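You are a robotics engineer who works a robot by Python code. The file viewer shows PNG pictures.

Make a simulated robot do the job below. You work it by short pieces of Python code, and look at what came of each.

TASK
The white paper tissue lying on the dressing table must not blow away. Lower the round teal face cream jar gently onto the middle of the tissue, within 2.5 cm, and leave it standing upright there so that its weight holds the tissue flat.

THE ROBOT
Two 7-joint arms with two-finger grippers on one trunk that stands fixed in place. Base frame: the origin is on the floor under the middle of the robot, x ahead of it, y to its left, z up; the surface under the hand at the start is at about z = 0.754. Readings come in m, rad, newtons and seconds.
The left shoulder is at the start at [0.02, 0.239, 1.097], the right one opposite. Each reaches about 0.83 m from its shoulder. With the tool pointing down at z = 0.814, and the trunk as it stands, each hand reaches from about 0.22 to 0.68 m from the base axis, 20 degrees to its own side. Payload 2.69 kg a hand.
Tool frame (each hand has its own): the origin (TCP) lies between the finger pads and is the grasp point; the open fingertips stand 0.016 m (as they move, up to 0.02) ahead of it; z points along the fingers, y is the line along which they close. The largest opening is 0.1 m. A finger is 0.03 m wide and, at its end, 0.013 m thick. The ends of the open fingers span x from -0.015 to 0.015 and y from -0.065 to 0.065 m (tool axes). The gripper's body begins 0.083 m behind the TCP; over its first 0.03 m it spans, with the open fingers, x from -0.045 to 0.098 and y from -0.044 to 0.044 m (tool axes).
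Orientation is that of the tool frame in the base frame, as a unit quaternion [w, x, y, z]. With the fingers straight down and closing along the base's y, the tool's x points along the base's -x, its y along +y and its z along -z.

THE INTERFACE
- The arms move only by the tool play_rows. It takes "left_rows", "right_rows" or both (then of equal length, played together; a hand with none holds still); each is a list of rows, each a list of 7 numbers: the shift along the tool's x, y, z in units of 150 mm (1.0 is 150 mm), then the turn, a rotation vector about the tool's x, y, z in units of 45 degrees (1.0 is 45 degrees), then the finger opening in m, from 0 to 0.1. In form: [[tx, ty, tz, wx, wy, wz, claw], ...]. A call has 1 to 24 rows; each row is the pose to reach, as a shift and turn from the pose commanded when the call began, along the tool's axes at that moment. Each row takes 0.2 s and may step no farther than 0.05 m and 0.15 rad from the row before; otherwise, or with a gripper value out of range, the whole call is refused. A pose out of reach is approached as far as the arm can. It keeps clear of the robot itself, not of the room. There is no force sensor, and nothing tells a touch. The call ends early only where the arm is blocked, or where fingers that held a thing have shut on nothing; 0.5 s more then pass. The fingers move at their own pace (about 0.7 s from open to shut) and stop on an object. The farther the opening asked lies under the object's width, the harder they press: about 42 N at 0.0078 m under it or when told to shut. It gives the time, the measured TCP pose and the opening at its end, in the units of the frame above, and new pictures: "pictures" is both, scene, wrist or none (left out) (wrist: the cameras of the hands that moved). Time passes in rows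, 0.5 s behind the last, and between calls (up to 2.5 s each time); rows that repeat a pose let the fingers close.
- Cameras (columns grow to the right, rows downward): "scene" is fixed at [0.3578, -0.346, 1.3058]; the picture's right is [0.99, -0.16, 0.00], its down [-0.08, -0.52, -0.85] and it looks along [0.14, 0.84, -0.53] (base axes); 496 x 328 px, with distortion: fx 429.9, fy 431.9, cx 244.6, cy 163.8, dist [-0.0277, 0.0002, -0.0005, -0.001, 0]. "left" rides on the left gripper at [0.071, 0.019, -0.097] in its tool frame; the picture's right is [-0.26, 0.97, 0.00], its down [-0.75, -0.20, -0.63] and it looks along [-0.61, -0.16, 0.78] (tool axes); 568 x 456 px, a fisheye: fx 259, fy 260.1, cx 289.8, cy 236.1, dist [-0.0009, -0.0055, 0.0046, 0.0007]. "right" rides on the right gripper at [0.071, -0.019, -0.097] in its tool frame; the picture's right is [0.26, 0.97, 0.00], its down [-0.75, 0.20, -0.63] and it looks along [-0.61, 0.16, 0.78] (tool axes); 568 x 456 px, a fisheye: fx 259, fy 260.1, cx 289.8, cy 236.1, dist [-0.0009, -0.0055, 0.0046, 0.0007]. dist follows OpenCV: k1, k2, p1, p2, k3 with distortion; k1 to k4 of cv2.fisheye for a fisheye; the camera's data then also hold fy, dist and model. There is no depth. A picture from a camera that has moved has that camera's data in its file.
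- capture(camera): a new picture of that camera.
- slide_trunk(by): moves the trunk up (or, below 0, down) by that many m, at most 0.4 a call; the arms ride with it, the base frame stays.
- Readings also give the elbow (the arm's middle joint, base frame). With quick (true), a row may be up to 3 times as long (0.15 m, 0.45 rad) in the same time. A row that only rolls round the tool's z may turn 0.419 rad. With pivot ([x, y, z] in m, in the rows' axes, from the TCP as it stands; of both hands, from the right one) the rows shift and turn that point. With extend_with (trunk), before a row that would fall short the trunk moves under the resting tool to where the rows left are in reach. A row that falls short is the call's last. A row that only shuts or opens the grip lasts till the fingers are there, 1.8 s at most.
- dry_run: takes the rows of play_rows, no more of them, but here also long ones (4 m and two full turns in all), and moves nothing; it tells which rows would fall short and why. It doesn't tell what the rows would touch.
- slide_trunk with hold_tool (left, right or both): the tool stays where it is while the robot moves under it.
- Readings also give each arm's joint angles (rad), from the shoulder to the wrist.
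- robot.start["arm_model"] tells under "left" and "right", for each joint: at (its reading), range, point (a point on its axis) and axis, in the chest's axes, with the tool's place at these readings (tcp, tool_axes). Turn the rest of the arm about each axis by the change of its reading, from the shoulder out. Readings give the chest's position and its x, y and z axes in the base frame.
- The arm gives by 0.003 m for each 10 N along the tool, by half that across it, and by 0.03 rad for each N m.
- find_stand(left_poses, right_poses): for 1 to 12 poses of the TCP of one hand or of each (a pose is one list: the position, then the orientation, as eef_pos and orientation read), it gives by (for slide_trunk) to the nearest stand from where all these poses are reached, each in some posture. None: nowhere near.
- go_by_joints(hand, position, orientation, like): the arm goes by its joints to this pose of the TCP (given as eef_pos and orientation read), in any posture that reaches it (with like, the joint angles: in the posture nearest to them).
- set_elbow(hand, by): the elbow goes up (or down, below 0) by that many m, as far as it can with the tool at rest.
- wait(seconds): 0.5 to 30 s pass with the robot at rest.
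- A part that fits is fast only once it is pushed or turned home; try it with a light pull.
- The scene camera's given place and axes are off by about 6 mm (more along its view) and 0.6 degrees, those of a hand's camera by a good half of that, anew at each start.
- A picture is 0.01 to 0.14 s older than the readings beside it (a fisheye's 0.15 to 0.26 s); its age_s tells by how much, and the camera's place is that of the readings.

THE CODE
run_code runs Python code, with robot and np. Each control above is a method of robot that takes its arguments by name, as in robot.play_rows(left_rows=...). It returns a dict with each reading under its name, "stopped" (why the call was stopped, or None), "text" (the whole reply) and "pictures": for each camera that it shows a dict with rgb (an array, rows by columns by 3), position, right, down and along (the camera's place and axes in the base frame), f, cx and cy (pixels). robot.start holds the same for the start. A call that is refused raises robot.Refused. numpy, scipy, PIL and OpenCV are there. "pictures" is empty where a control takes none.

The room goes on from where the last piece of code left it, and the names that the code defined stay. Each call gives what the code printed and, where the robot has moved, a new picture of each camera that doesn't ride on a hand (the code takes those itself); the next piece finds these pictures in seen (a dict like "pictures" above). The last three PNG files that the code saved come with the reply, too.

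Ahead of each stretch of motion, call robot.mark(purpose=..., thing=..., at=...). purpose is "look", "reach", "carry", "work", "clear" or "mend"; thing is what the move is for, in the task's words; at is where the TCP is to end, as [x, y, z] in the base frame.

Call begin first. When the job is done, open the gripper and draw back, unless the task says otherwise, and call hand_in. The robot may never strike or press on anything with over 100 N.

Request:
begin()

```text
The code runs in /workdir/runs/start0.
time: 0.0
left_eef_pos: [0.3711, 0.4364, 1.0339]
left_orientation: [0.0, 0.0, 1.0, -0.002]
left_grip_width: 0.1002
left_joint angles: [2.901, 0.211, -0.476, 1.885, -0.075, -0.935, -0.468]
left_elbow: [0.1212, 0.3187, 1.3944]
right_eef_pos: [0.4314, 0.0182, 1.0341]
right_orientation: [0.0, 0.0, 1.0, 0.0]
right_grip_width: 0.1
right_joint angles: [2.615, -0.183, 0.639, 1.525, -0.211, -1.084, 0.738]
right_elbow: [0.196, -0.1614, 1.3553]
trunk travel left (down, up): [-0.324, 0.366]
chest position: [0.0193, -0.0002, 1.0966]
chest axes: [[0.9999, -0.0001, -0.0172], [0.0001, 1.0, -0.0001], [0.0172, 0.0001, 0.9999]]
at 0 s; pictures: scene
```

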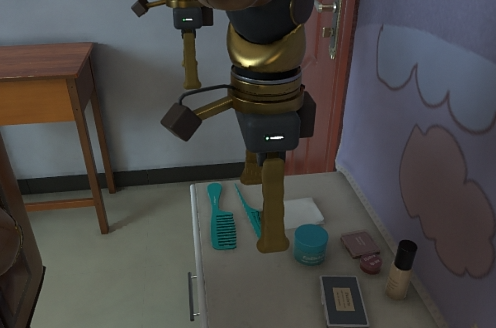

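```python
from PIL import Image
import cv2
print(robot.start.keys())
print(robot.start['text'])
P={}
for c in ['scene','right','left']:
    r=robot.capture(camera=c)
    p=r['pictures'][c]; P[c]=p
    print(c,{k:v for k,v in p.items() if k!='rgb'})
    Image.fromarray(p['rgb']).resize((p['rgb'].shape[1]*2,p['rgb'].shape[0]*2),Image.LANCZOS).save(f'{c}.png')
```

```text
dict_keys(['stopped', 'text', 'time', 'left_eef_pos', 'left_orientation', 'left_grip_width', 'left_joint angles', 'left_elbow', 'right_eef_pos', 'right_orientation', 'right_grip_width', 'right_joint angles', 'right_elbow', 'trunk travel left (down, up)', 'chest position', 'chest axes', 'pictures', 'arm_model'])
time: 0.0
left_eef_pos: [0.3711, 0.4364, 1.0339]
left_orientation: [0.0, 0.0, 1.0, -0.002]
left_grip_width: 0.1002
left_joint angles: [2.901, 0.211, -0.476, 1.885, -0.075, -0.935, -0.468]
left_elbow: [0.1212, 0.3187, 1.3944]
right_eef_pos: [0.4314, 0.0182, 1.0341]
right_orientation: [0.0, 0.0, 1.0, 0.0]
right_grip_width: 0.1
right_joint angles: [2.615, -0.183, 0.639, 1.525, -0.211, -1.084, 0.738]
right_elbow: [0.196, -0.1614, 1.3553]
trunk travel left (down, up): [-0.324, 0.366]
chest position: [0.0193, -0.0002, 1.0966]
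chest axes: [[0.9999, -0.0001, -0.0172], [0.0001, 1.0, -0.0001], [0.0172, 0.0001, 0.9999]]
scene {'position': array([ 0.3578, -0.346 ,  1.3058]), 'right': array([ 0.9873, -0.1592,  0.    ]), 'down': array([-0.0839, -0.5206, -0.8496]), 'along': array([ 0.1352,  0.8388, -0.5274]), 'f': 429.9, 'cx': 244.6, 'cy': 163.8, 'fy': 431.9, 'dist': array([-0.0277,  0.0002, -0.0005, -0.001 ,  0.    ]), 'model': 'radial', 'age_s': 0.114}
right {'position': array([ 3.6150e-01, -1.0000e-04,  1.1299e+00]), 'right': array([-0.258 ,  0.9662, -0.0019]), 'down': array([0.7508, 0.2018, 0.629 ]), 'along': array([ 0.608 ,  0.1608, -0.7774]), 'f': 259.0, 'cx': 289.8, 'cy': 236.1, 'fy': 260.1, 'dist': array([-0.0009, -0.0055,  0.0046,  0.0007]), 'model': 'fisheye', 'age_s': 0.234}
left {'position': array([0.3008, 0.4547, 1.1306]), 'right': array([ 0.2587,  0.9659, -0.0034]), 'down': array([ 0.7513, -0.1991,  0.6292]), 'along': array([ 0.6072, -0.1654, -0.7772]), 'f': 259.0, 'cx': 289.8, 'cy': 236.1, 'fy': 260.1, 'dist': array([-0.0009, -0.0055,  0.0046,  0.0007]), 'model': 'fisheye', 'age_s': 0.222}
at 0 s; pictures: scene.png, right.png, left.png
```

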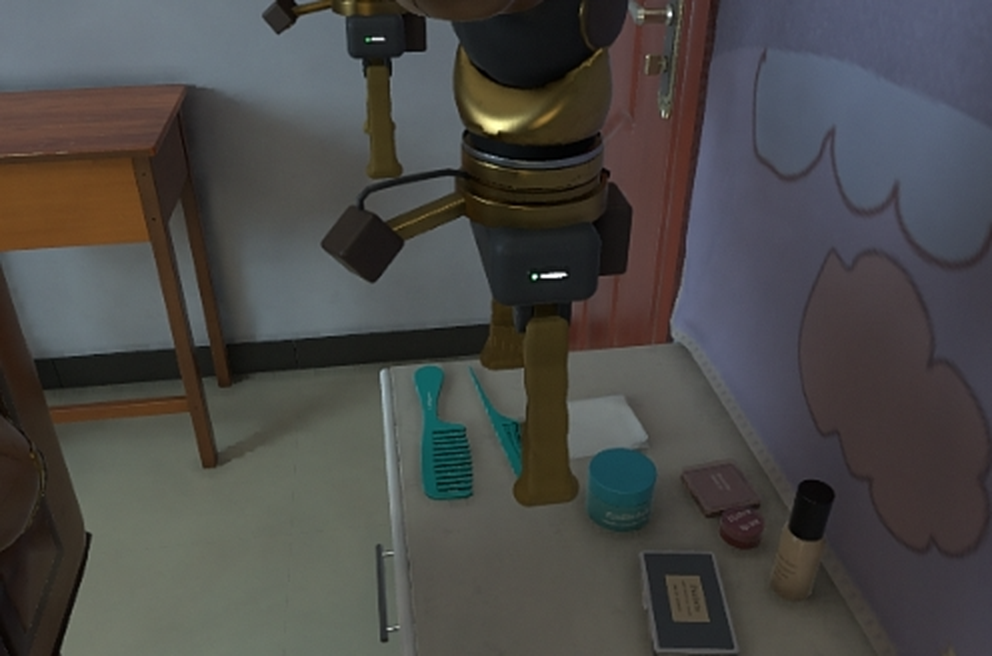

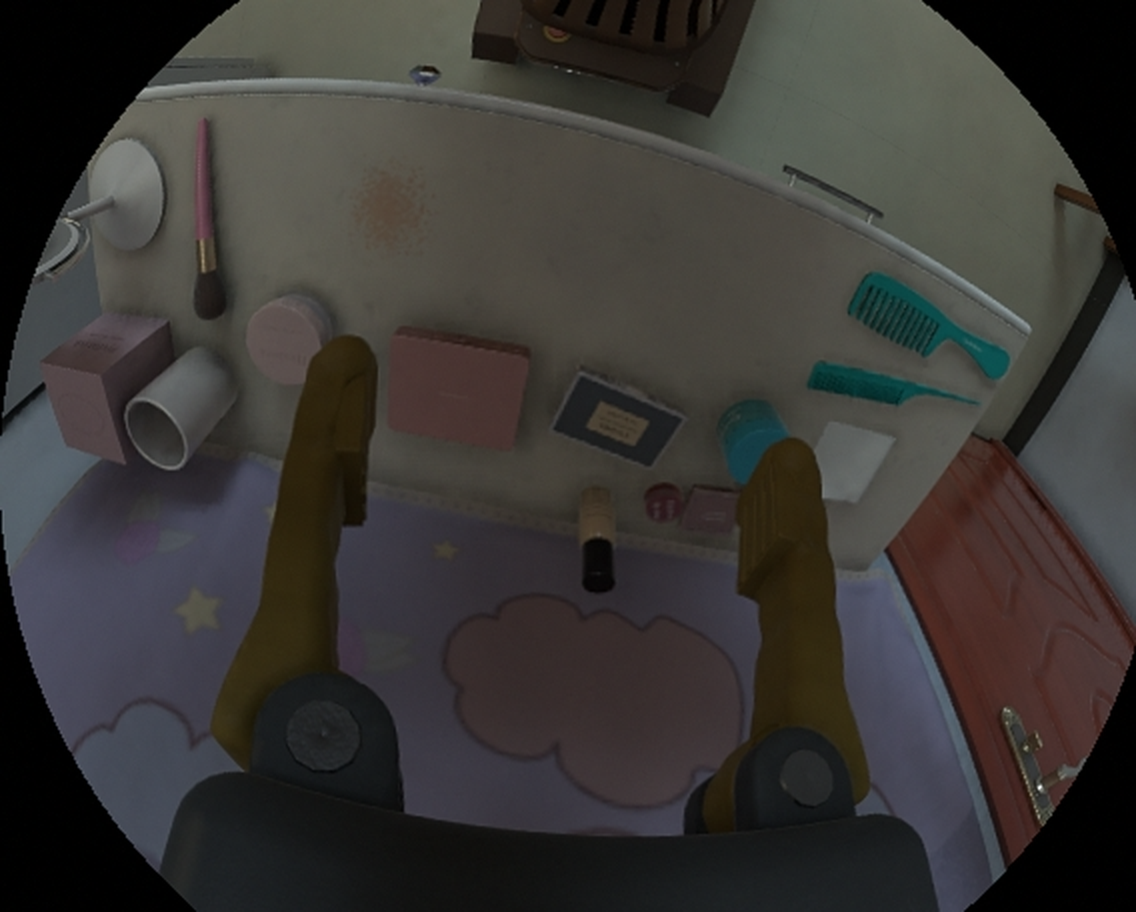

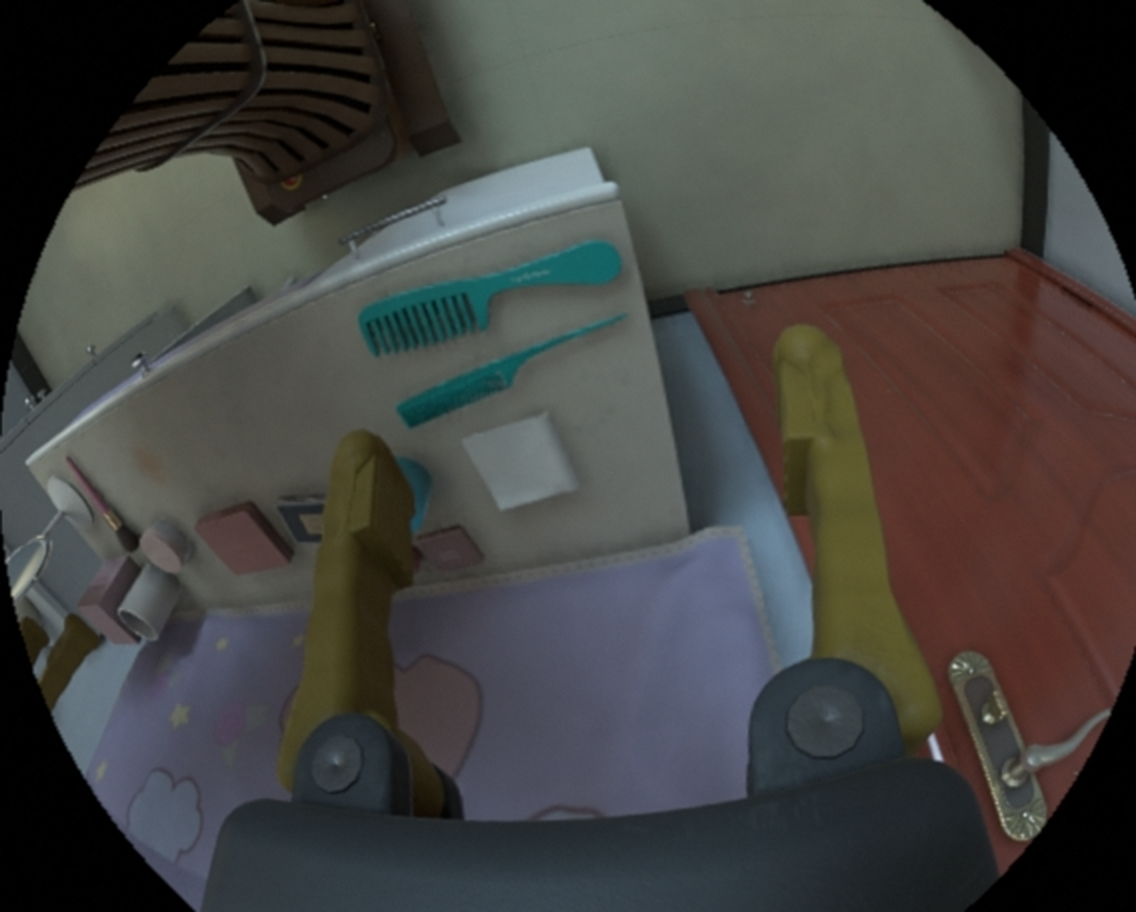

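```python
def ray(p,u,v):
    K=np.array([[p['f'],0,p['cx']],[0,p['fy'],p['cy']],[0,0,1.]])
    pt=np.array([[[u,v]]],float)
    if p['model']=='fisheye': n=cv2.fisheye.undistortPoints(pt,K,np.array(p['dist'],float))[0,0]
    else: n=cv2.undistortPoints(pt,K,np.array(p['dist'],float))[0,0]
    d=n[0]*p['right']+n[1]*p['down']+p['along']
    return d/np.linalg.norm(d)
def onz(p,u,v,z):
    d=ray(p,u,v); return p['position']+d*(z-p['position'][2])/d[2]
def proj(p,X):
    X=np.atleast_2d(X)-p['position']
    C=np.stack([X@p['right'],X@p['down'],X@p['along']],1)
    K=np.array([[p['f'],0,p['cx']],[0,p['fy'],p['cy']],[0,0,1.]])
    if p['model']=='fisheye': o,_=cv2.fisheye.projectPoints(C[None],np.zeros(3),np.zeros(3),K,np.array(p['dist'],float))
    else: o,_=cv2.projectPoints(C,np.zeros(3),np.zeros(3),K,np.array(p['dist'],float))
    return o.reshape(-1,2)
def tri(obs):
    A=np.zeros((3,3));b=np.zeros(3)
    for p,u,v in obs:
        d=ray(p,u,v);M=np.eye(3)-np.outer(d,d);A+=M;b+=M@p['position']
    X=np.linalg.solve(A,b)
    return X,[np.linalg.norm(np.cross(X-p['position'],ray(p,u,v))) for p,u,v in obs]
def crop(p,box,s,name,curves=(),gain=1.5):
    x0,y0,x1,y1=box
    im=cv2.resize(np.clip(p['rgb'][y0:y1,x0:x1]*gain,0,255).astype(np.uint8),None,fx=s,fy=s,interpolation=cv2.INTER_CUBIC)
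    for c in curves:
        q=(proj(p,c)-[x0,y0]+.5)*s-.5
        for a in q: cv2.circle(im,(int(round(a[0])),int(round(a[1]))),1,(255,0,0),-1)
    Image.fromarray(im).save(name)
crop(P['scene'],(260,180,380,280),8,'a.png')
crop(P['right'],(340,180,460,280),8,'b.png')
crop(P['left'],(180,190,300,290),8,'c.png')
```

```text
at 0 s; pictures: a.png, b.png, c.png
```

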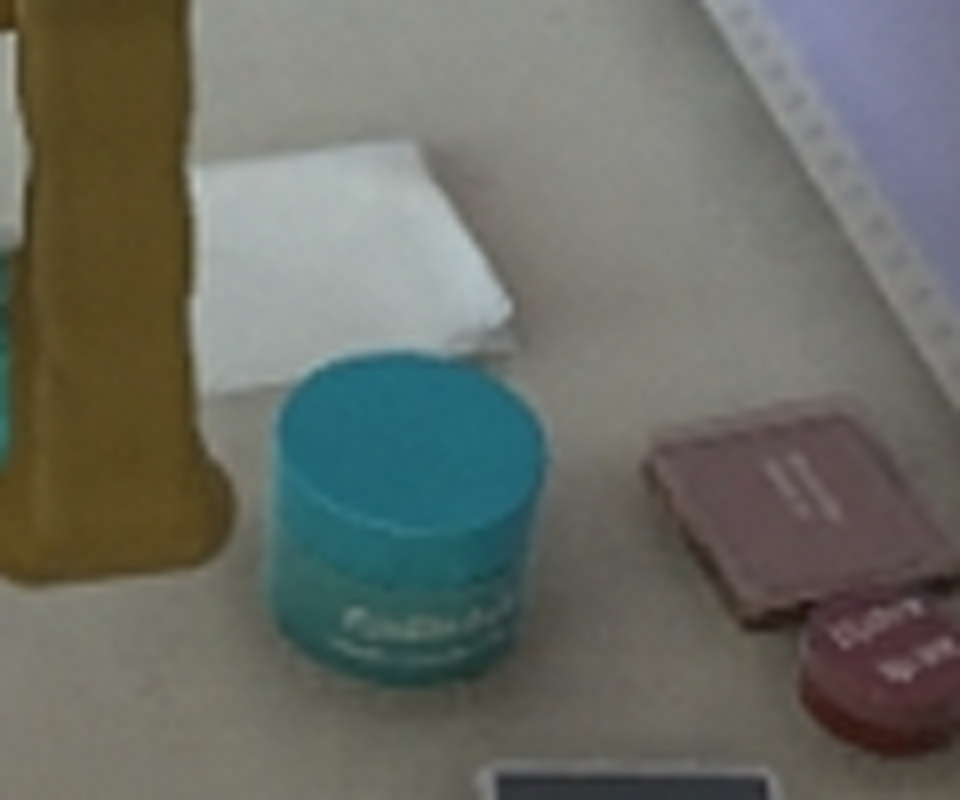

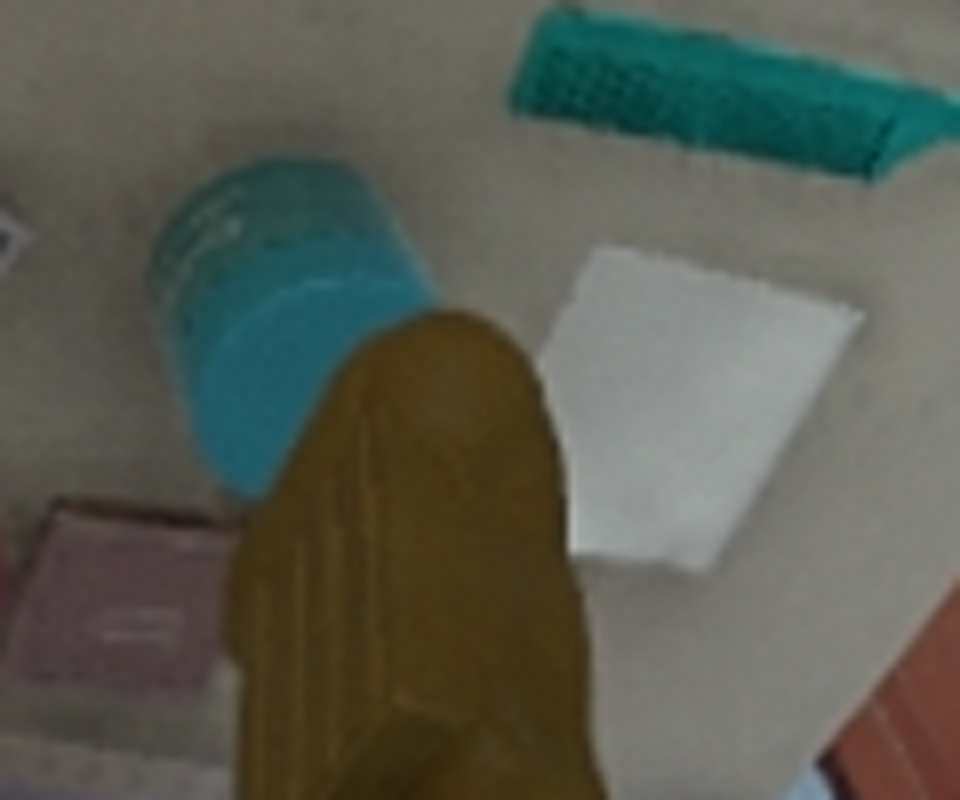

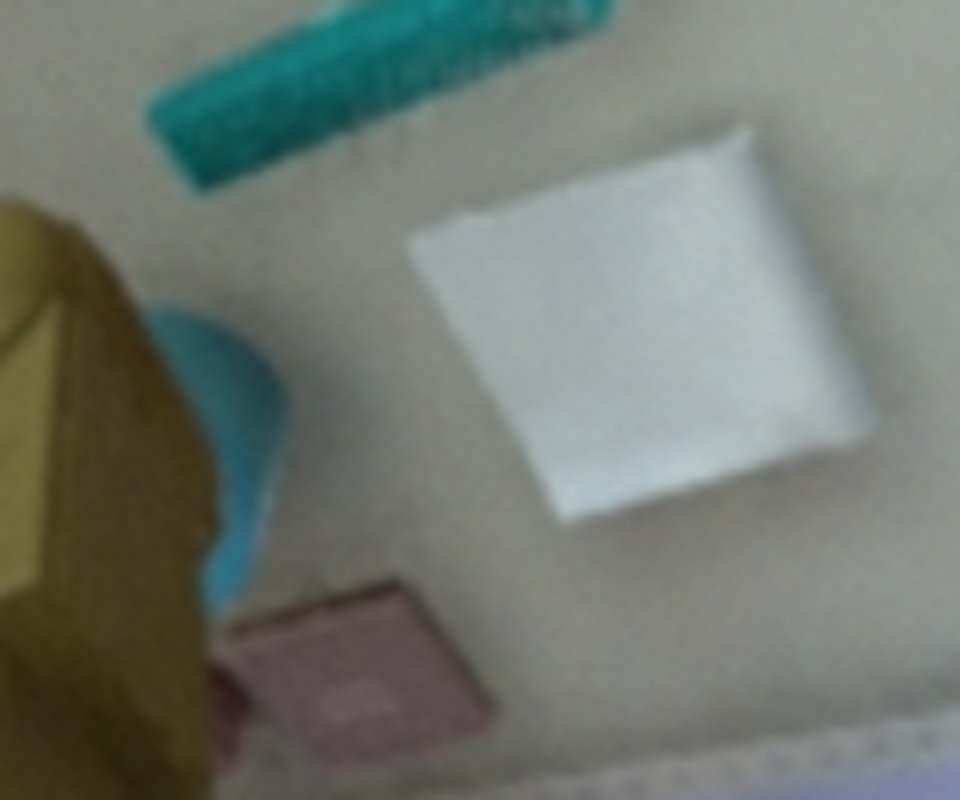

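```python
S=lambda x,y:(P['scene'],260+(x+.5)/8-.5,180+(y+.5)/8-.5)
R_=lambda x,y:(P['right'],340+(x+.5)/8-.5,180+(y+.5)/8-.5)
L=lambda x,y:(P['left'],180+(x+.5)/8-.5,190+(y+.5)/8-.5)
np.set_printoptions(precision=4,suppress=True)
cs=[]
for n,o in dict(a=[R_(597,247),L(408,240)],b=[R_(864,313),L(750,128)],c=[R_(708,572),L(876,432),S(414,141)],d=[L(563,524),S(514,310)],comb=[R_(510,110),L(200,196)]).items():
    X,e=tri(o);print(n,X,np.array(e),[onz(*k,.756) for k in o]); cs.append(X)
print('tissue',np.mean(cs[:4],0))
from scipy.optimize import least_squares
th=np.linspace(0,2*np.pi,360)
def circ(x,y,z,r,n=360):
    th=np.linspace(0,2*np.pi,n)
    return np.stack([x+r*np.cos(th),y+r*np.sin(th),z+0*th],1)
top=[S(277,432),S(400,352),S(546,450),S(420,532),S(320,503),S(500,512),S(320,370),S(490,378),R_(200,390),R_(240,315),R_(340,277),R_(410,283),R_(215,470)]
bot=[S(400,686),S(320,662),S(480,670),S(280,618),R_(290,156),R_(200,188),R_(155,250),R_(345,168)]
def res(q,z0):
    x,y,h,r=q;o=[]
    for pts,z in((top,z0+h),(bot,z0)):
        for p,u,v in pts:
            X=onz(p,u,v,z);o.append(np.hypot(X[0]-x,X[1]-y)-r)
    return o
for z0 in(.748,.754,.76):
    f=least_squares(res,[.55,.2,.05,.03],args=(z0,));print(z0,f.x,np.std(f.fun))
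for u,v in[(700,0),(960,420)]: print('wall',onz(*S(u,v),.754))
print('bottle',onz(P['scene'],396,292,.754),tri([(P['scene'],408,246),(P['right'],299,289)]))
print(robot.start['arm_model'])
```

```text
a [0.5311 0.2821 0.7579] [0.0027 0.0027] [array([0.5349, 0.2848, 0.756 ]), array([0.5292, 0.2816, 0.756 ])]
b [0.5235 0.3658 0.7594] [0.0033 0.0033] [array([0.5287, 0.3712, 0.756 ]), array([0.5217, 0.365 , 0.756 ])]
c [0.6142 0.3703 0.7579] [0.0039 0.0042 0.0044] [array([0.6163, 0.3776, 0.756 ]), array([0.6107, 0.3689, 0.756 ]), array([0.6193, 0.3712, 0.756 ])]
d [0.6177 0.2881 0.7625] [0.0025 0.0025] [array([0.62  , 0.2854, 0.756 ]), array([0.6236, 0.2979, 0.756 ])]
comb [0.5053 0.241  0.76  ] [0.0025 0.0025] [array([0.5095, 0.2446, 0.756 ]), array([0.5046, 0.2391, 0.756 ])]
tissue [0.5716 0.3266 0.7594]
0.748 [0.5682 0.2138 0.0458 0.0298] 0.0005608019653231143
0.754 [0.5657 0.2093 0.0444 0.0295] 0.0011218484460918787
0.76 [0.5632 0.2048 0.0429 0.0292] 0.0019500556604190502
wall [0.7214 0.4263 0.754 ]
wall [0.7188 0.2421 0.754 ]
bottle [0.6829 0.0965 0.754 ] (array([0.6861, 0.102 , 0.8504]), [np.float64(0.0004361318879352326), np.float64(0.00043613188793500344)])
{'left': {'at': [2.90126, 0.21084, -0.4756, 1.88443, -0.07575, -0.93462, -0.4681], 'range': [[-1.15192, 2.96706], [-0.40143, 2.56563], [-2.56563, 2.56563], [0.03491, 2.51327], [-2.86234, 2.86234], [-2.00713, 2.00713], [-3.00197, 3.00197]], 'point': [[0.0011, 0.1697, 0.0005], [0.0011, 0.2387, 0.0005], [0.022, 0.259, 0.0927], [0.0959, 0.3194, 0.2993], [0.1799, 0.3638, 0.2692], [0.3292, 0.4369, 0.1538], [0.3311, 0.4368, 0.0988]], 'axis': [[0.0, -1.0, -0.0001], [-0.9752, 0.0, 0.2213], [-0.2164, -0.2091, -0.9536], [-0.4877, 0.8693, -0.08], [-0.7377, -0.3614, 0.5702], [0.451, -0.8923, 0.0179], [-0.0341, 0.0027, 0.9994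]], 'slides': [False, False, False, False, False, False, False], 'tcp': [0.3362, 0.4364, -0.0511], 'tool_axes': [[-0.9994, -0.0001, -0.0341], [0.0, 1.0, -0.0027], [0.0341, -0.0027, -0.9994]]}, 'right': {'at': [2.61381, -0.18291, 0.63844, 1.52455, -0.21188, -1.08315, 0.73793], 'range': [[-1.15192, 2.96706], [-0.40143, 2.56563], [-2.56563, 2.56563], [0.03491, 2.51327], [-2.86234, 2.86234], [-2.00713, 2.00713], [-3.00197, 3.00197]], 'point': [[0.0011, -0.1699, 0.0004], [0.0011, -0.2389, 0.0004], [0.0476, -0.2213, 0.0834], [0.1752, -0.163, 0.2626], [0.2522, -0.1018, 0.2461], [0.3876, 0.0183, 0.1557], [0.3895, 0.0182, 0.1007]], 'axis': [[0.0, -1.0, -0.0001], [0.8724, 0.0, -0.4887], [0.4806, 0.1817, 0.8579], [-0.5913, 0.7896, 0.1639], [0.6692, 0.5938, -0.4468], [0.6727, -0.7395, 0.0247], [0.0346, -0.0019, -0.9994]], 'slides': [False, False, False, False, False, False, False], 'tcp': [0.3947, 0.0179, -0.0492], 'tool_axes': [[-0.9994, -0.0005, -0.0346], [-0.0004, 1.0, -0.0019], [0.0346, -0.0019, -0.9994]]}}
at 0 s; pictures: none, as the robot has not moved
```

```python
from scipy.spatial.transform import Rotation as Rot
def Rq(q): return Rot.from_quat([q[1],q[2],q[3],q[0]])
cmd={'p':np.array(robot.start['left_eef_pos']),'R':Rq(robot.start['left_orientation'])}
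RD=Rq([0,0,1,0])
def row(p,R,g):
    return list(cmd['R'].inv().apply(np.array(p)-cmd['p'])/.15)+list((cmd['R'].inv()*R).as_rotvec()/(np.pi/4))+[float(g)]
W=[[.565,.209,.87],[.565,.209,.782],[.567,.22,.82],[.571,.326,.82],[.571,.326,.782],[.571,.326,.88],[.47,.36,.98]]
print(robot.dry_run(left_rows=[row(w,RD,.1) for w in W])['text'])
print(robot.find_stand(left_poses=[w+[0,0,1,0] for w in W])['text'])
```

```text
every row is in reach
by: 0.0
at 0 s; pictures: scene
```

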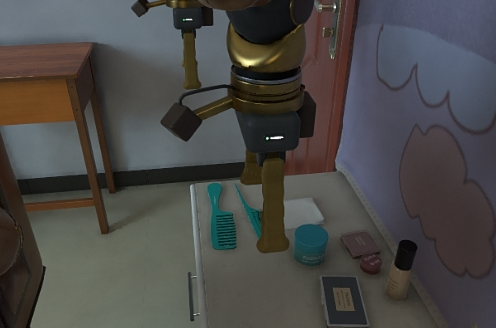

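```python
from math import comb
def bez(C,n,ease=True):
    C=np.array(C,float);k=len(C)-1
    t=np.linspace(0,1,400)
    B=sum(comb(k,i)*((1-t)**(k-i)*t**i)[:,None]*C[i] for i in range(k+1))
    s=np.r_[0,np.cumsum(np.linalg.norm(np.diff(B,axis=0),axis=1))];s/=s[-1]
    u=np.arange(1,n+1)/n
    if ease:u=3*u**2-2*u**3
    return np.stack([np.interp(u,s,B[:,j]) for j in range(3)],1),u
def go(ctrl,n,g0,g1=None,R=None,pictures='both'):
    g1=g0 if g1 is None else g1
    R=cmd['R'] if R is None else R
    pts,u=bez([cmd['p']]+list(ctrl),n)
    dr=(cmd['R'].inv()*R).as_rotvec()
    rows=[row(p,cmd['R']*Rot.from_rotvec(dr*a),g0+(g1-g0)*a) for p,a in zip(pts,u)]
    r=robot.play_rows(left_rows=rows,pictures=pictures)
    cmd['p']=pts[-1];cmd['R']=R
    print(r['text']);return r
robot.mark(purpose='reach',thing='round teal face cream jar',at=[.565,.209,.782])
r=go([[.565,.209,.97],[.565,.209,.85]],14,.1,R=RD)
A=r['pictures']
crop(A['left'],(0,0,568,456),2,'a.png',[circ(.565,.209,.799,.0295,60),circ(.565,.209,.754,.0295,60),np.array(cs[:4])],gain=1.2)
```

```text
time: 4.0
left_eef_pos: [0.5637, 0.2086, 0.8486]
left_orientation: [-0.001, 0.0, 1.0, -0.001]
left_grip_width: 0.1002
left_joint angles: [2.133, -0.117, -0.068, 1.306, 0.166, -0.819, -0.049]
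left_elbow: [0.3084, 0.2017, 1.2421]
right_eef_pos: [0.4312, 0.0171, 1.0312]
right_orientation: [-0.001, 0.0, 1.0, -0.001]
right_grip_width: 0.1
right_joint angles: [2.613, -0.183, 0.637, 1.527, -0.211, -1.082, 0.738]
right_elbow: [0.196, -0.1614, 1.3553]
left joints allow a turn about the tool's z of: [3.491, -1.571]
trunk travel left (down, up): [-0.324, 0.366]
chest position: [0.0193, -0.0003, 1.0966]
chest axes: [[0.9998, -0.0001, -0.0173], [0.0001, 1.0, 0.0], [0.0173, 0.0, 0.9998]]
at 4 s; pictures: scene, a.png
```

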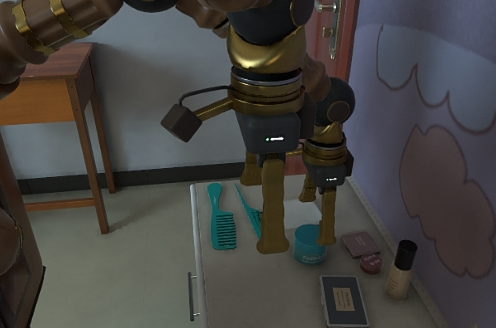

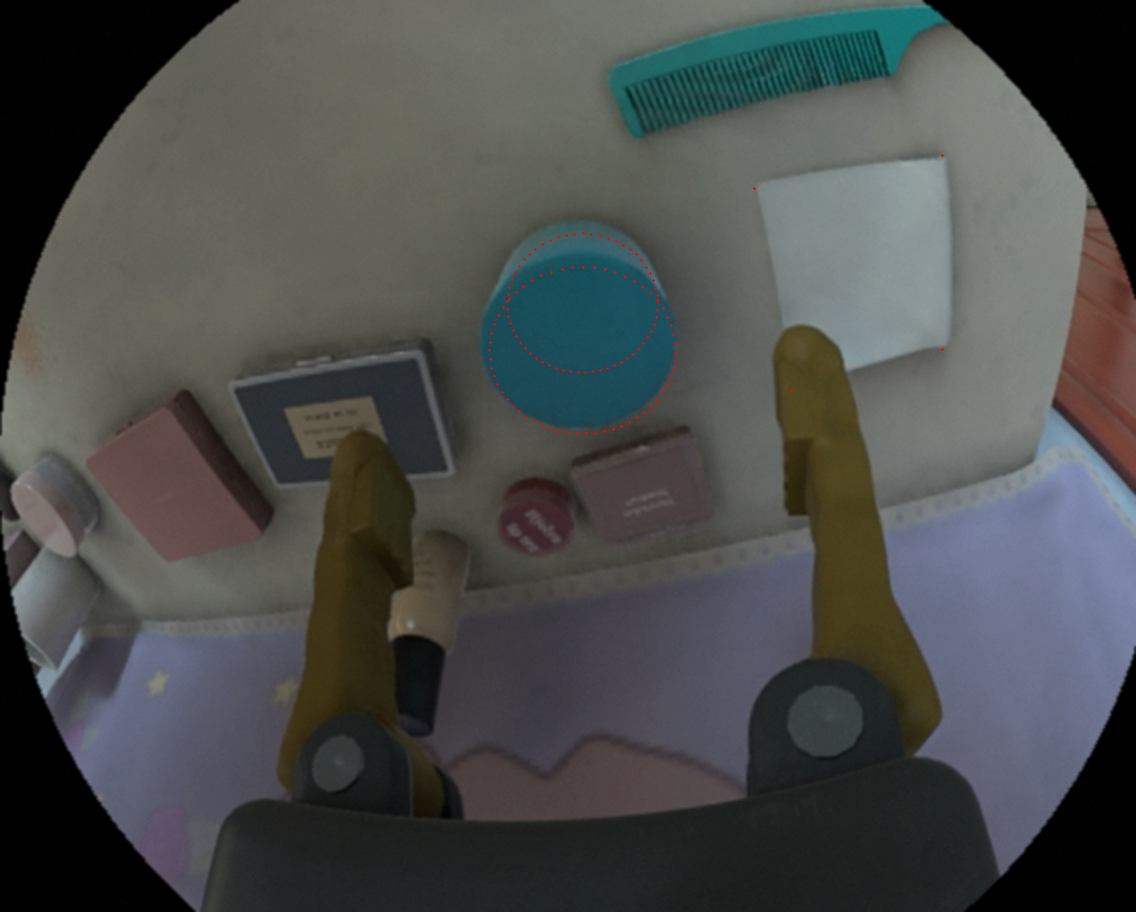

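```python
pl=robot.capture(camera='left')['pictures']['left']
A2=lambda x,y:(pl,(x+.5)/2-.5,(y+.5)/2-.5)
top=[A2(482,340),A2(577,253),A2(677,342),A2(580,429),A2(510,278),A2(648,279)]
bot=[A2(578,220),A2(530,236),A2(625,236)]
for z0 in(.75,.754,.758):
    f=least_squares(res,[.55,.2,.05,.03],args=(z0,));print(z0,f.x,np.std(f.fun))
for o in([A2(757,183),L(408,240)],[A2(945,156),L(750,128)],[A2(948,346),L(876,432)],[A2(636,138),L(200,196)]):
    print(tri(o),onz(*o[0],.757))
tp=np.array(r['left_eef_pos']);Rt=Rq(r['left_orientation'])
ft=np.array([[x,y,.016] for x in(-.015,0,.015) for y in(-.063,-.05,.05,.063)])
crop(pl,(140,90,460,300),3,'a.png',[tp+Rt.apply(ft)],gain=1.4)
crop(A['scene'],(260,160,380,280),8,'b.png',[tp+Rt.apply(ft),circ(.561,.208,.80,.03,60)],gain=1.4)
```

```text
0.75 [0.5618 0.2087 0.0489 0.0307] 0.00023523547600294665
0.754 [0.5604 0.2091 0.0479 0.0301] 0.0002304542671404661
0.758 [0.5591 0.2094 0.0469 0.0295] 0.00022567305827859456
(array([0.5287, 0.2829, 0.7583]), [np.float64(0.0008878256937220281), np.float64(0.0008878256937220755)]) [0.5297 0.2838 0.757 ]
(array([0.5221, 0.3663, 0.759 ]), [np.float64(0.0020361368317847184), np.float64(0.002036136831784532)]) [0.5242 0.3692 0.757 ]
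(array([0.6088, 0.3701, 0.7611]), [np.float64(0.0018259896257189162), np.float64(0.0018259896257188822)]) [0.6135 0.3744 0.757 ]
(array([0.504 , 0.2424, 0.76  ]), [np.float64(0.0019063625307651885), np.float64(0.001906362530765289)]) [0.5057 0.2438 0.757 ]
at 4 s; pictures: a.png, b.png
```

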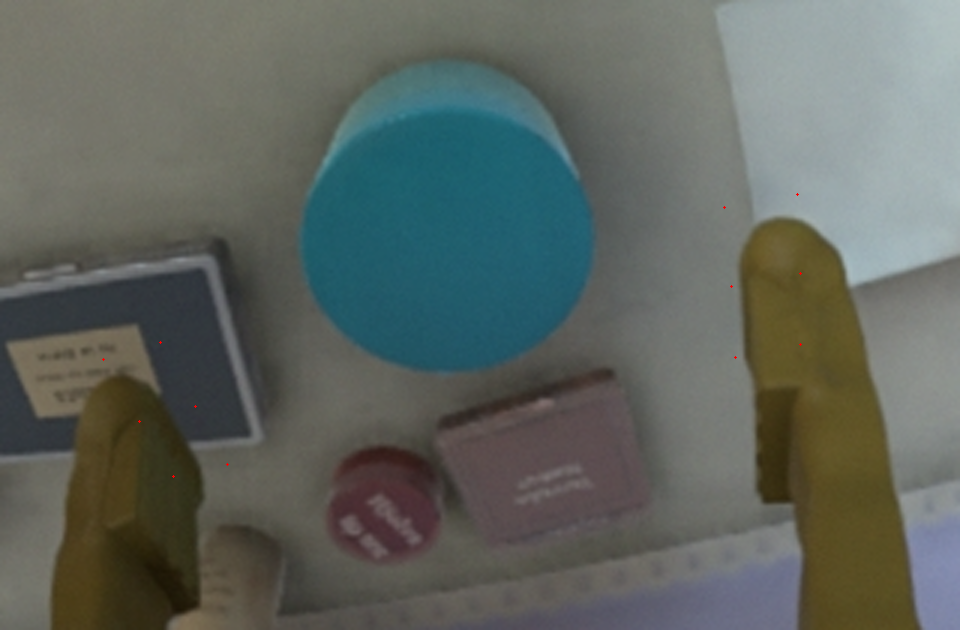

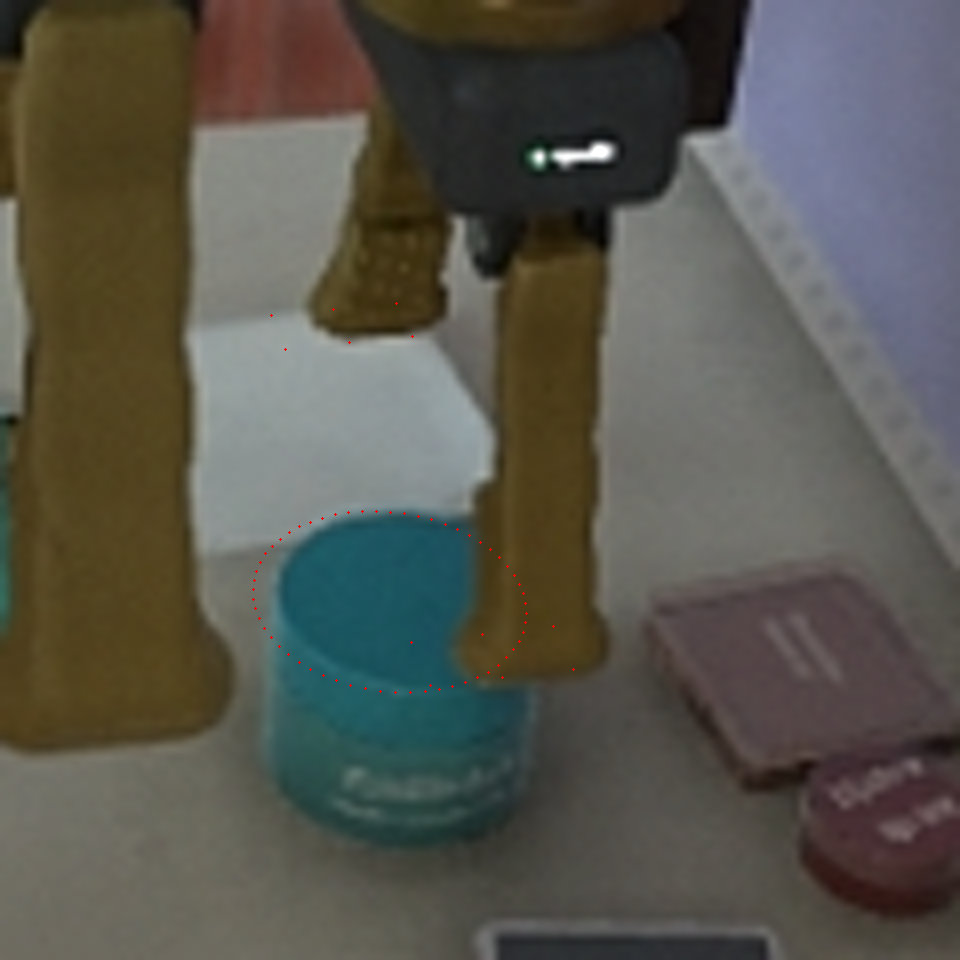

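```python
robot.mark(purpose='reach',thing='round teal face cream jar',at=[.560,.2092,.783])
pts,u=bez([cmd['p'],[.560,.2092,.83],[.560,.2092,.783]],6)
rows=[row(p,RD,.1-.015*a) for p,a in zip(pts,u)]+[row(pts[-1],RD,.075),row(pts[-1],RD,.051)]
r=robot.play_rows(left_rows=rows,pictures='both');cmd['p']=pts[-1]
print(r['text']);G=r
crop(r['pictures']['left'],(0,0,568,456),2,'a.png',gain=1.2)
crop(r['pictures']['scene'],(260,160,380,280),8,'b.png',gain=1.4)
```

```text
time: 6.4
left_eef_pos: [0.5591, 0.2083, 0.7841]
left_orientation: [-0.001, 0.001, 1.0, -0.001]
left_grip_width: 0.06
left_joint angles: [1.995, -0.113, -0.065, 1.278, 0.164, -0.707, -0.047]
left_elbow: [0.3245, 0.2044, 1.2029]
right_eef_pos: [0.4311, 0.0171, 1.0312]
right_orientation: [-0.001, 0.0, 1.0, -0.001]
right_grip_width: 0.1
right_joint angles: [2.613, -0.183, 0.637, 1.527, -0.211, -1.082, 0.738]
right_elbow: [0.196, -0.1614, 1.3553]
left joints allow a turn about the tool's z of: [3.491, -1.92]
trunk travel left (down, up): [-0.324, 0.366]
chest position: [0.0193, -0.0003, 1.0966]
chest axes: [[0.9999, 0.0, -0.0173], [0.0, 1.0, 0.0], [0.0173, 0.0, 0.9999]]
at 6 s; pictures: scene, a.png, b.png
```

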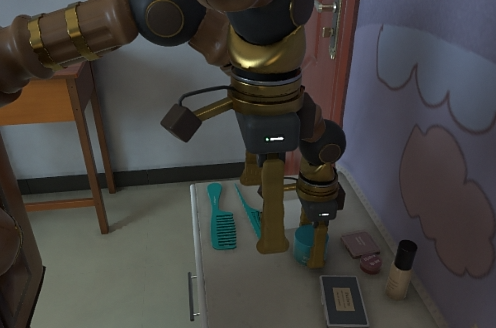

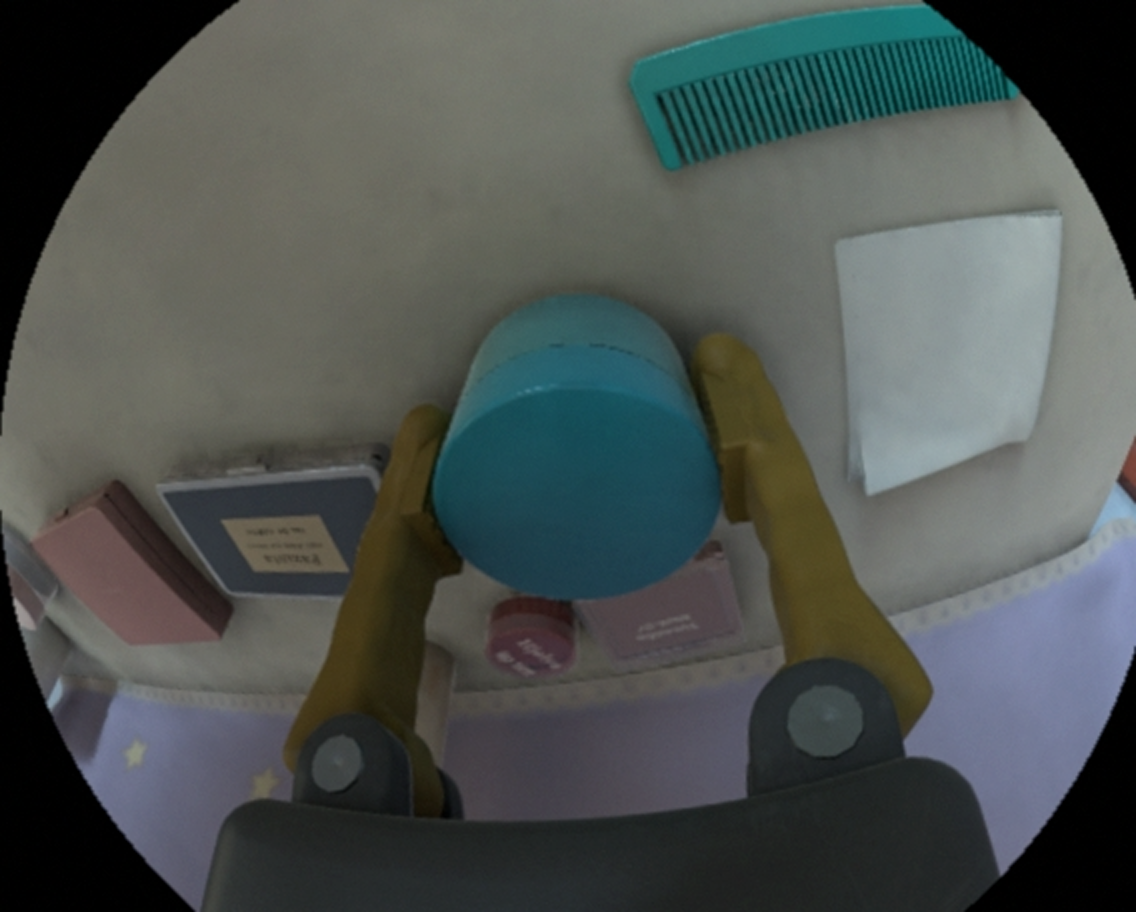

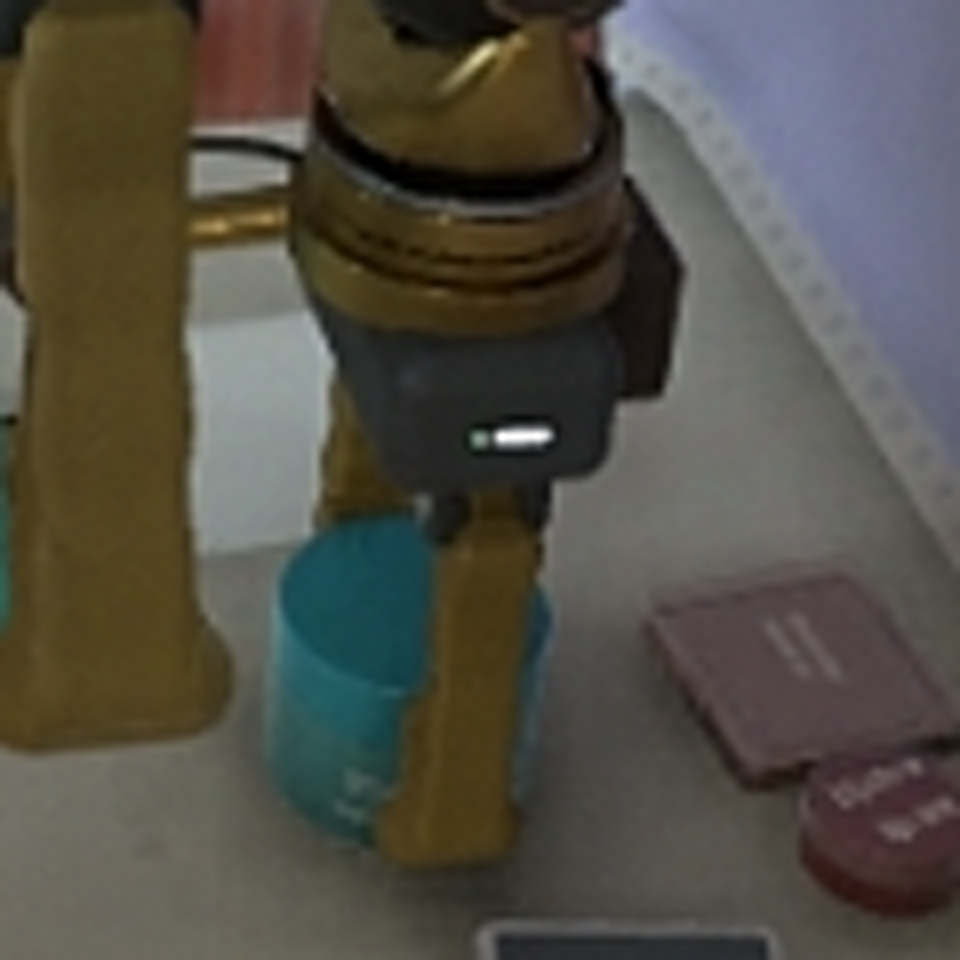

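```python
pg=robot.capture(camera='left')['pictures']['left']
B2=lambda x,y:(pg,(x+.5)/2-.5,(y+.5)/2-.5)
top=[B2(435,485),B2(570,387),B2(720,485),B2(580,598),B2(480,412),B2(670,416)]
bot=[B2(578,294),B2(510,316),B2(645,314)]
for z0 in(.75,.754,.758):
    f=least_squares(res,[.55,.2,.05,.03],args=(z0,));print(z0,f.x,np.std(f.fun))
T=[]
for o in([B2(836,241),A2(757,183),L(408,240),R_(597,247)],[B2(1061,212),A2(945,156),L(750,128),R_(864,313)],[B2(1028,441),A2(948,346),L(876,432),R_(708,572)],[B2(868,495),L(563,524),S(514,310)]):
    X,e=tri(o);T.append(X);print(X,np.array(e),onz(*o[0],.756))
print(np.mean(T,0),onz(*B2(849,482),.755))
crop(pg,(400,90,550,270),6,'a.png',gain=1.5)
```

```text
0.75 [0.5617 0.2073 0.0496 0.0303] 0.00032112079778972967
0.754 [0.5595 0.2079 0.048  0.0294] 0.0003112401578577281
0.758 [0.5572 0.2085 0.0465 0.0285] 0.00030135951792553537
[0.5298 0.2827 0.7586] [0.0013 0.0007 0.002  0.0036] [0.5295 0.2842 0.756 ]
[0.5236 0.3661 0.7598] [0.0002 0.0008 0.0036 0.0031] [0.5249 0.3705 0.756 ]
[0.61   0.3701 0.7614] [0.0009 0.0009 0.0029 0.0022] [0.6156 0.3753 0.756 ]
[0.6164 0.2907 0.7629] [0.0042 0.0031 0.0039] [0.622  0.2984 0.756 ]
[0.57   0.3274 0.7607] [0.6144 0.2904 0.755 ]
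at 6 s; pictures: a.png
```

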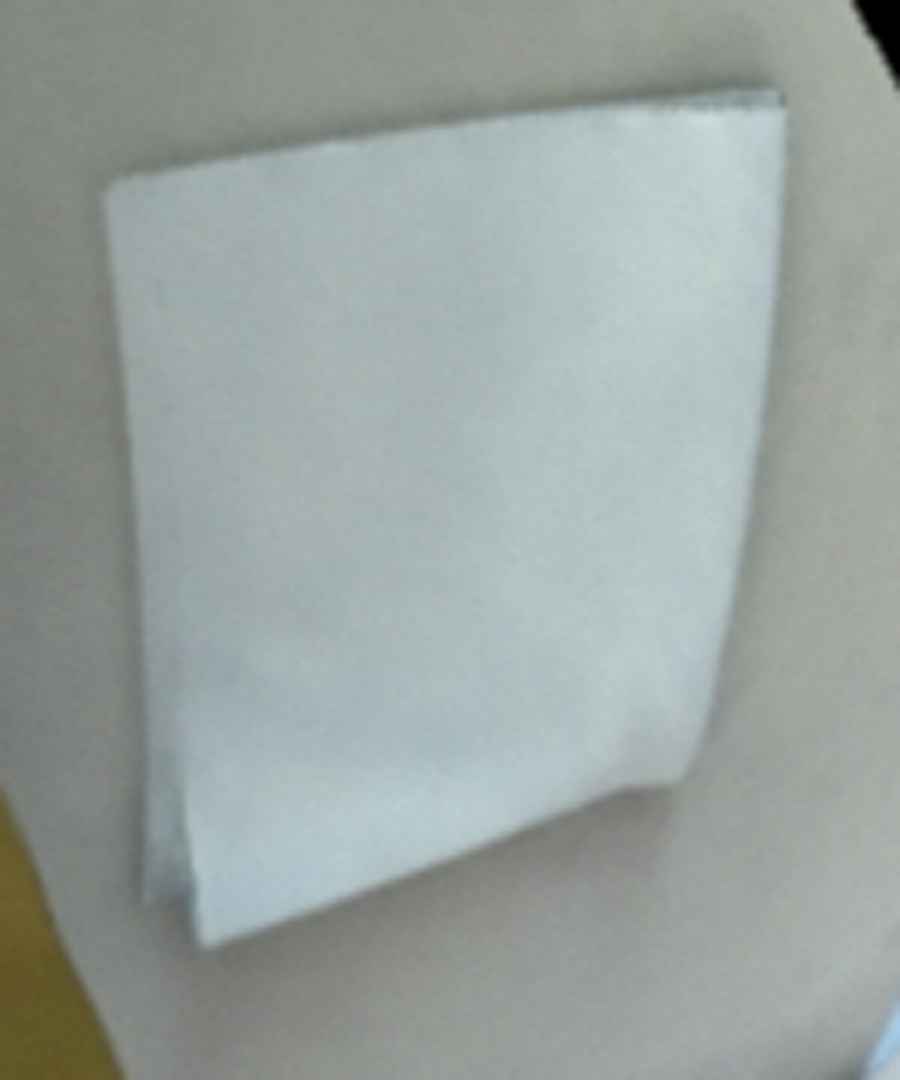

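```python
robot.mark(purpose='carry',thing='round teal face cream jar',at=[.570,.3285,.785])
r=go([[.560,.2092,.835],[.562,.23,.84],[.570,.3285,.85],[.570,.3285,.800]],12,.051)
C=r
pc=robot.capture(camera='left')['pictures']['left']
crop(pc,(0,0,568,456),2,'a.png',[np.array(T),circ(.57,.328,.757,.03,60)],gain=1.2)
crop(r['pictures']['scene'],(250,150,370,270),8,'b.png',gain=1.4)
```

```text
time: 8.5
left_eef_pos: [0.5675, 0.3019, 0.8311]
left_orientation: [-0.001, 0.001, 1.0, -0.002]
left_grip_width: 0.0507
left_joint angles: [2.08, 0.065, -0.117, 1.264, 0.105, -0.803, -0.185]
left_elbow: [0.3136, 0.264, 1.229]
right_eef_pos: [0.4312, 0.0172, 1.0312]
right_orientation: [-0.001, 0.0, 1.0, -0.001]
right_grip_width: 0.1
right_joint angles: [2.613, -0.183, 0.637, 1.527, -0.211, -1.082, 0.738]
right_elbow: [0.196, -0.1614, 1.3553]
left joints allow a turn about the tool's z of: [3.316, -3.491]
trunk travel left (down, up): [-0.324, 0.366]
chest position: [0.0194, -0.0002, 1.0966]
chest axes: [[0.9998, 0.0, -0.0174], [0.0, 1.0, -0.0001], [0.0174, 0.0001, 0.9998]]
stopped in row 9 (left hand): the held thing left the tool; the commanded pose is now the measured one
at 8 s; pictures: scene, a.png, b.png
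```

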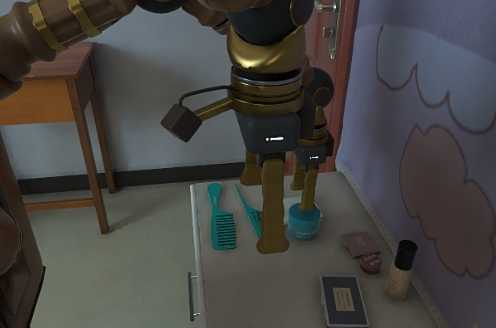

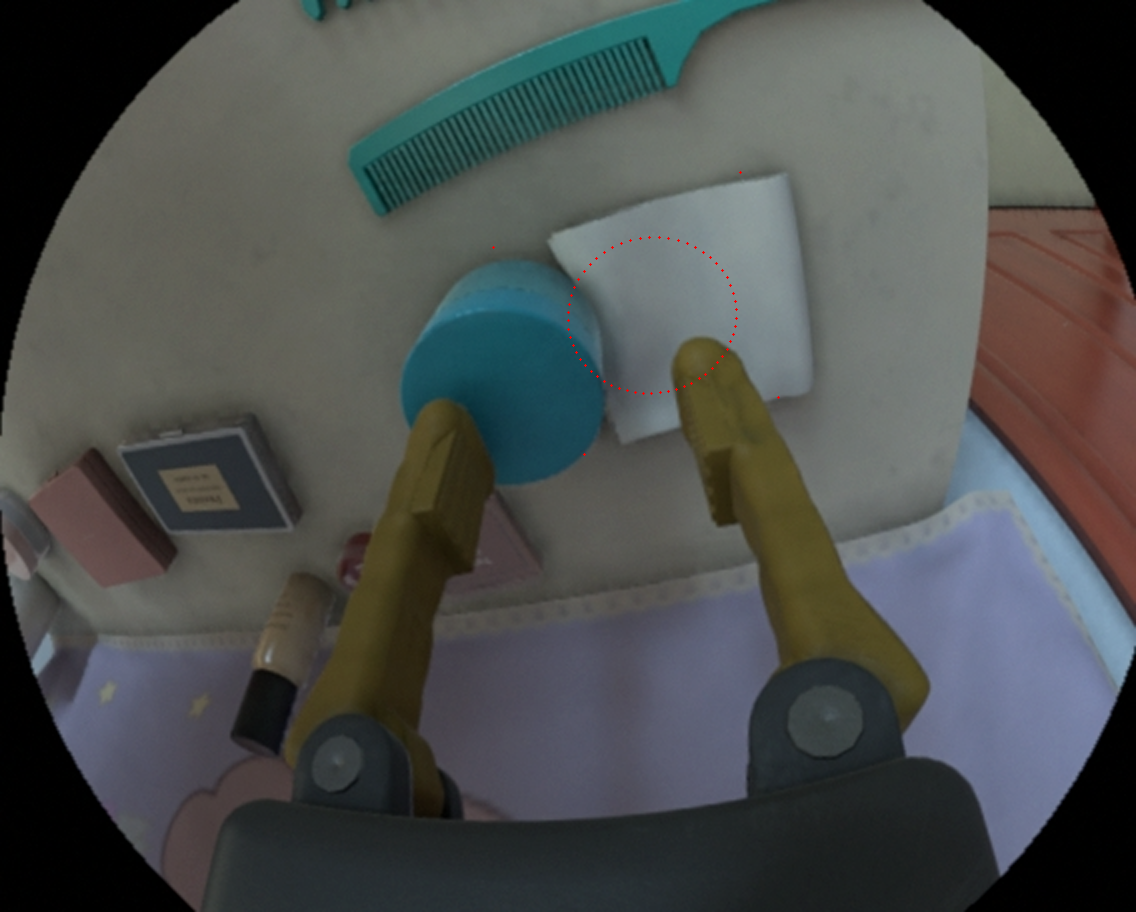

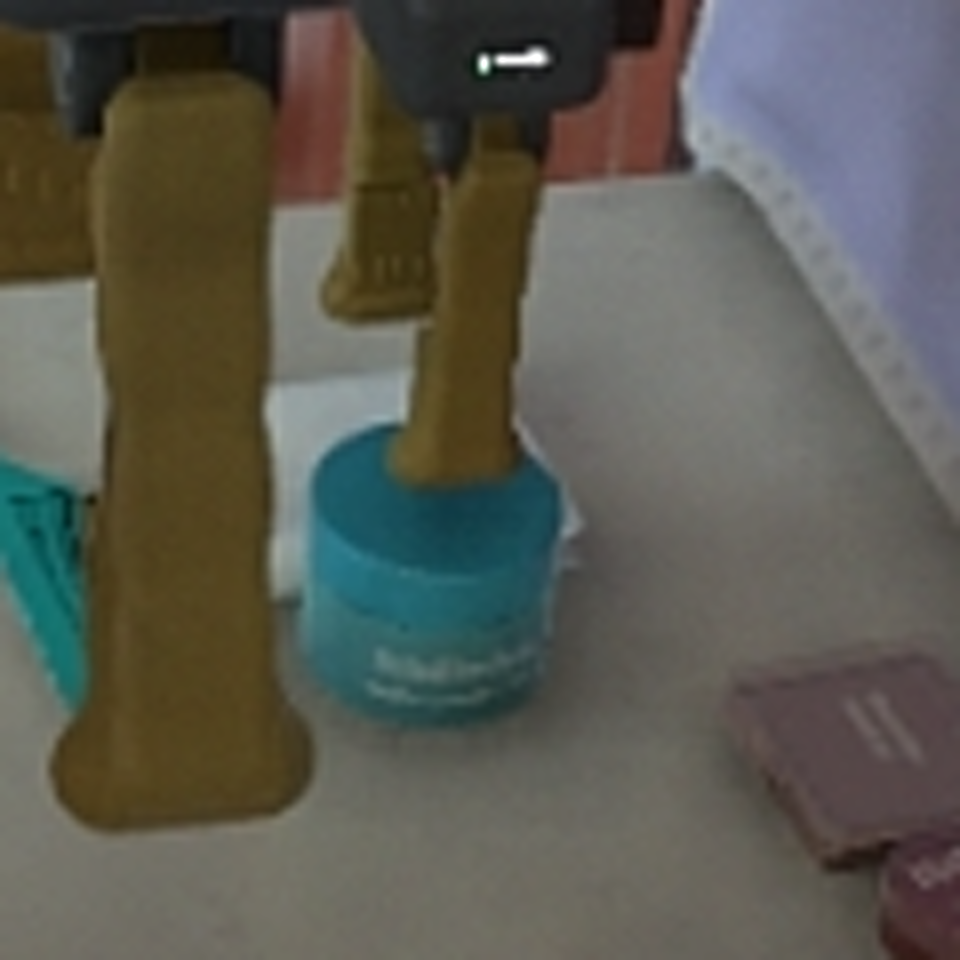

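```python
cmd['p']=np.array(C['left_eef_pos']);cmd['R']=Rq(C['left_orientation'])
crop(pl,(370,150,480,400),4,'a.png',gain=2.2)
crop(pg,(190,135,410,315),5,'b.png',gain=2.2)
crop(pc,(190,120,410,315),5,'c.png',gain=2.0)
C2=lambda x,y:(pc,(x+.5)/2-.5,(y+.5)/2-.5)
top=[C2(402,390),C2(500,308),C2(604,398),C2(520,483),C2(430,333),C2(575,335),C2(575,462)]
bot=[C2(520,260),C2(475,272),C2(560,273)]
for z0 in(.75,.754,.758):
    f=least_squares(res,[.55,.2,.05,.03],args=(z0,));print(z0,f.x,np.std(f.fun))
for k,z in(((548,240),.758),((788,174),.759),((812,390),.761),((622,445),.763)): print(onz(*C2(*k),z))
```

```text
0.75 [0.568  0.2781 0.0465 0.0305] 0.0002676018346427094
0.754 [0.5664 0.279  0.0454 0.0298] 0.00026155091695718254
0.758 [0.5319 0.2983 0.1039 0.0157] 0.0036265877917655625
[0.5329 0.3006 0.758 ]
[0.5265 0.3824 0.759 ]
[0.61   0.3846 0.761 ]
[0.6159 0.3061 0.763 ]
at 8 s; pictures: a.png, b.png, c.png
```

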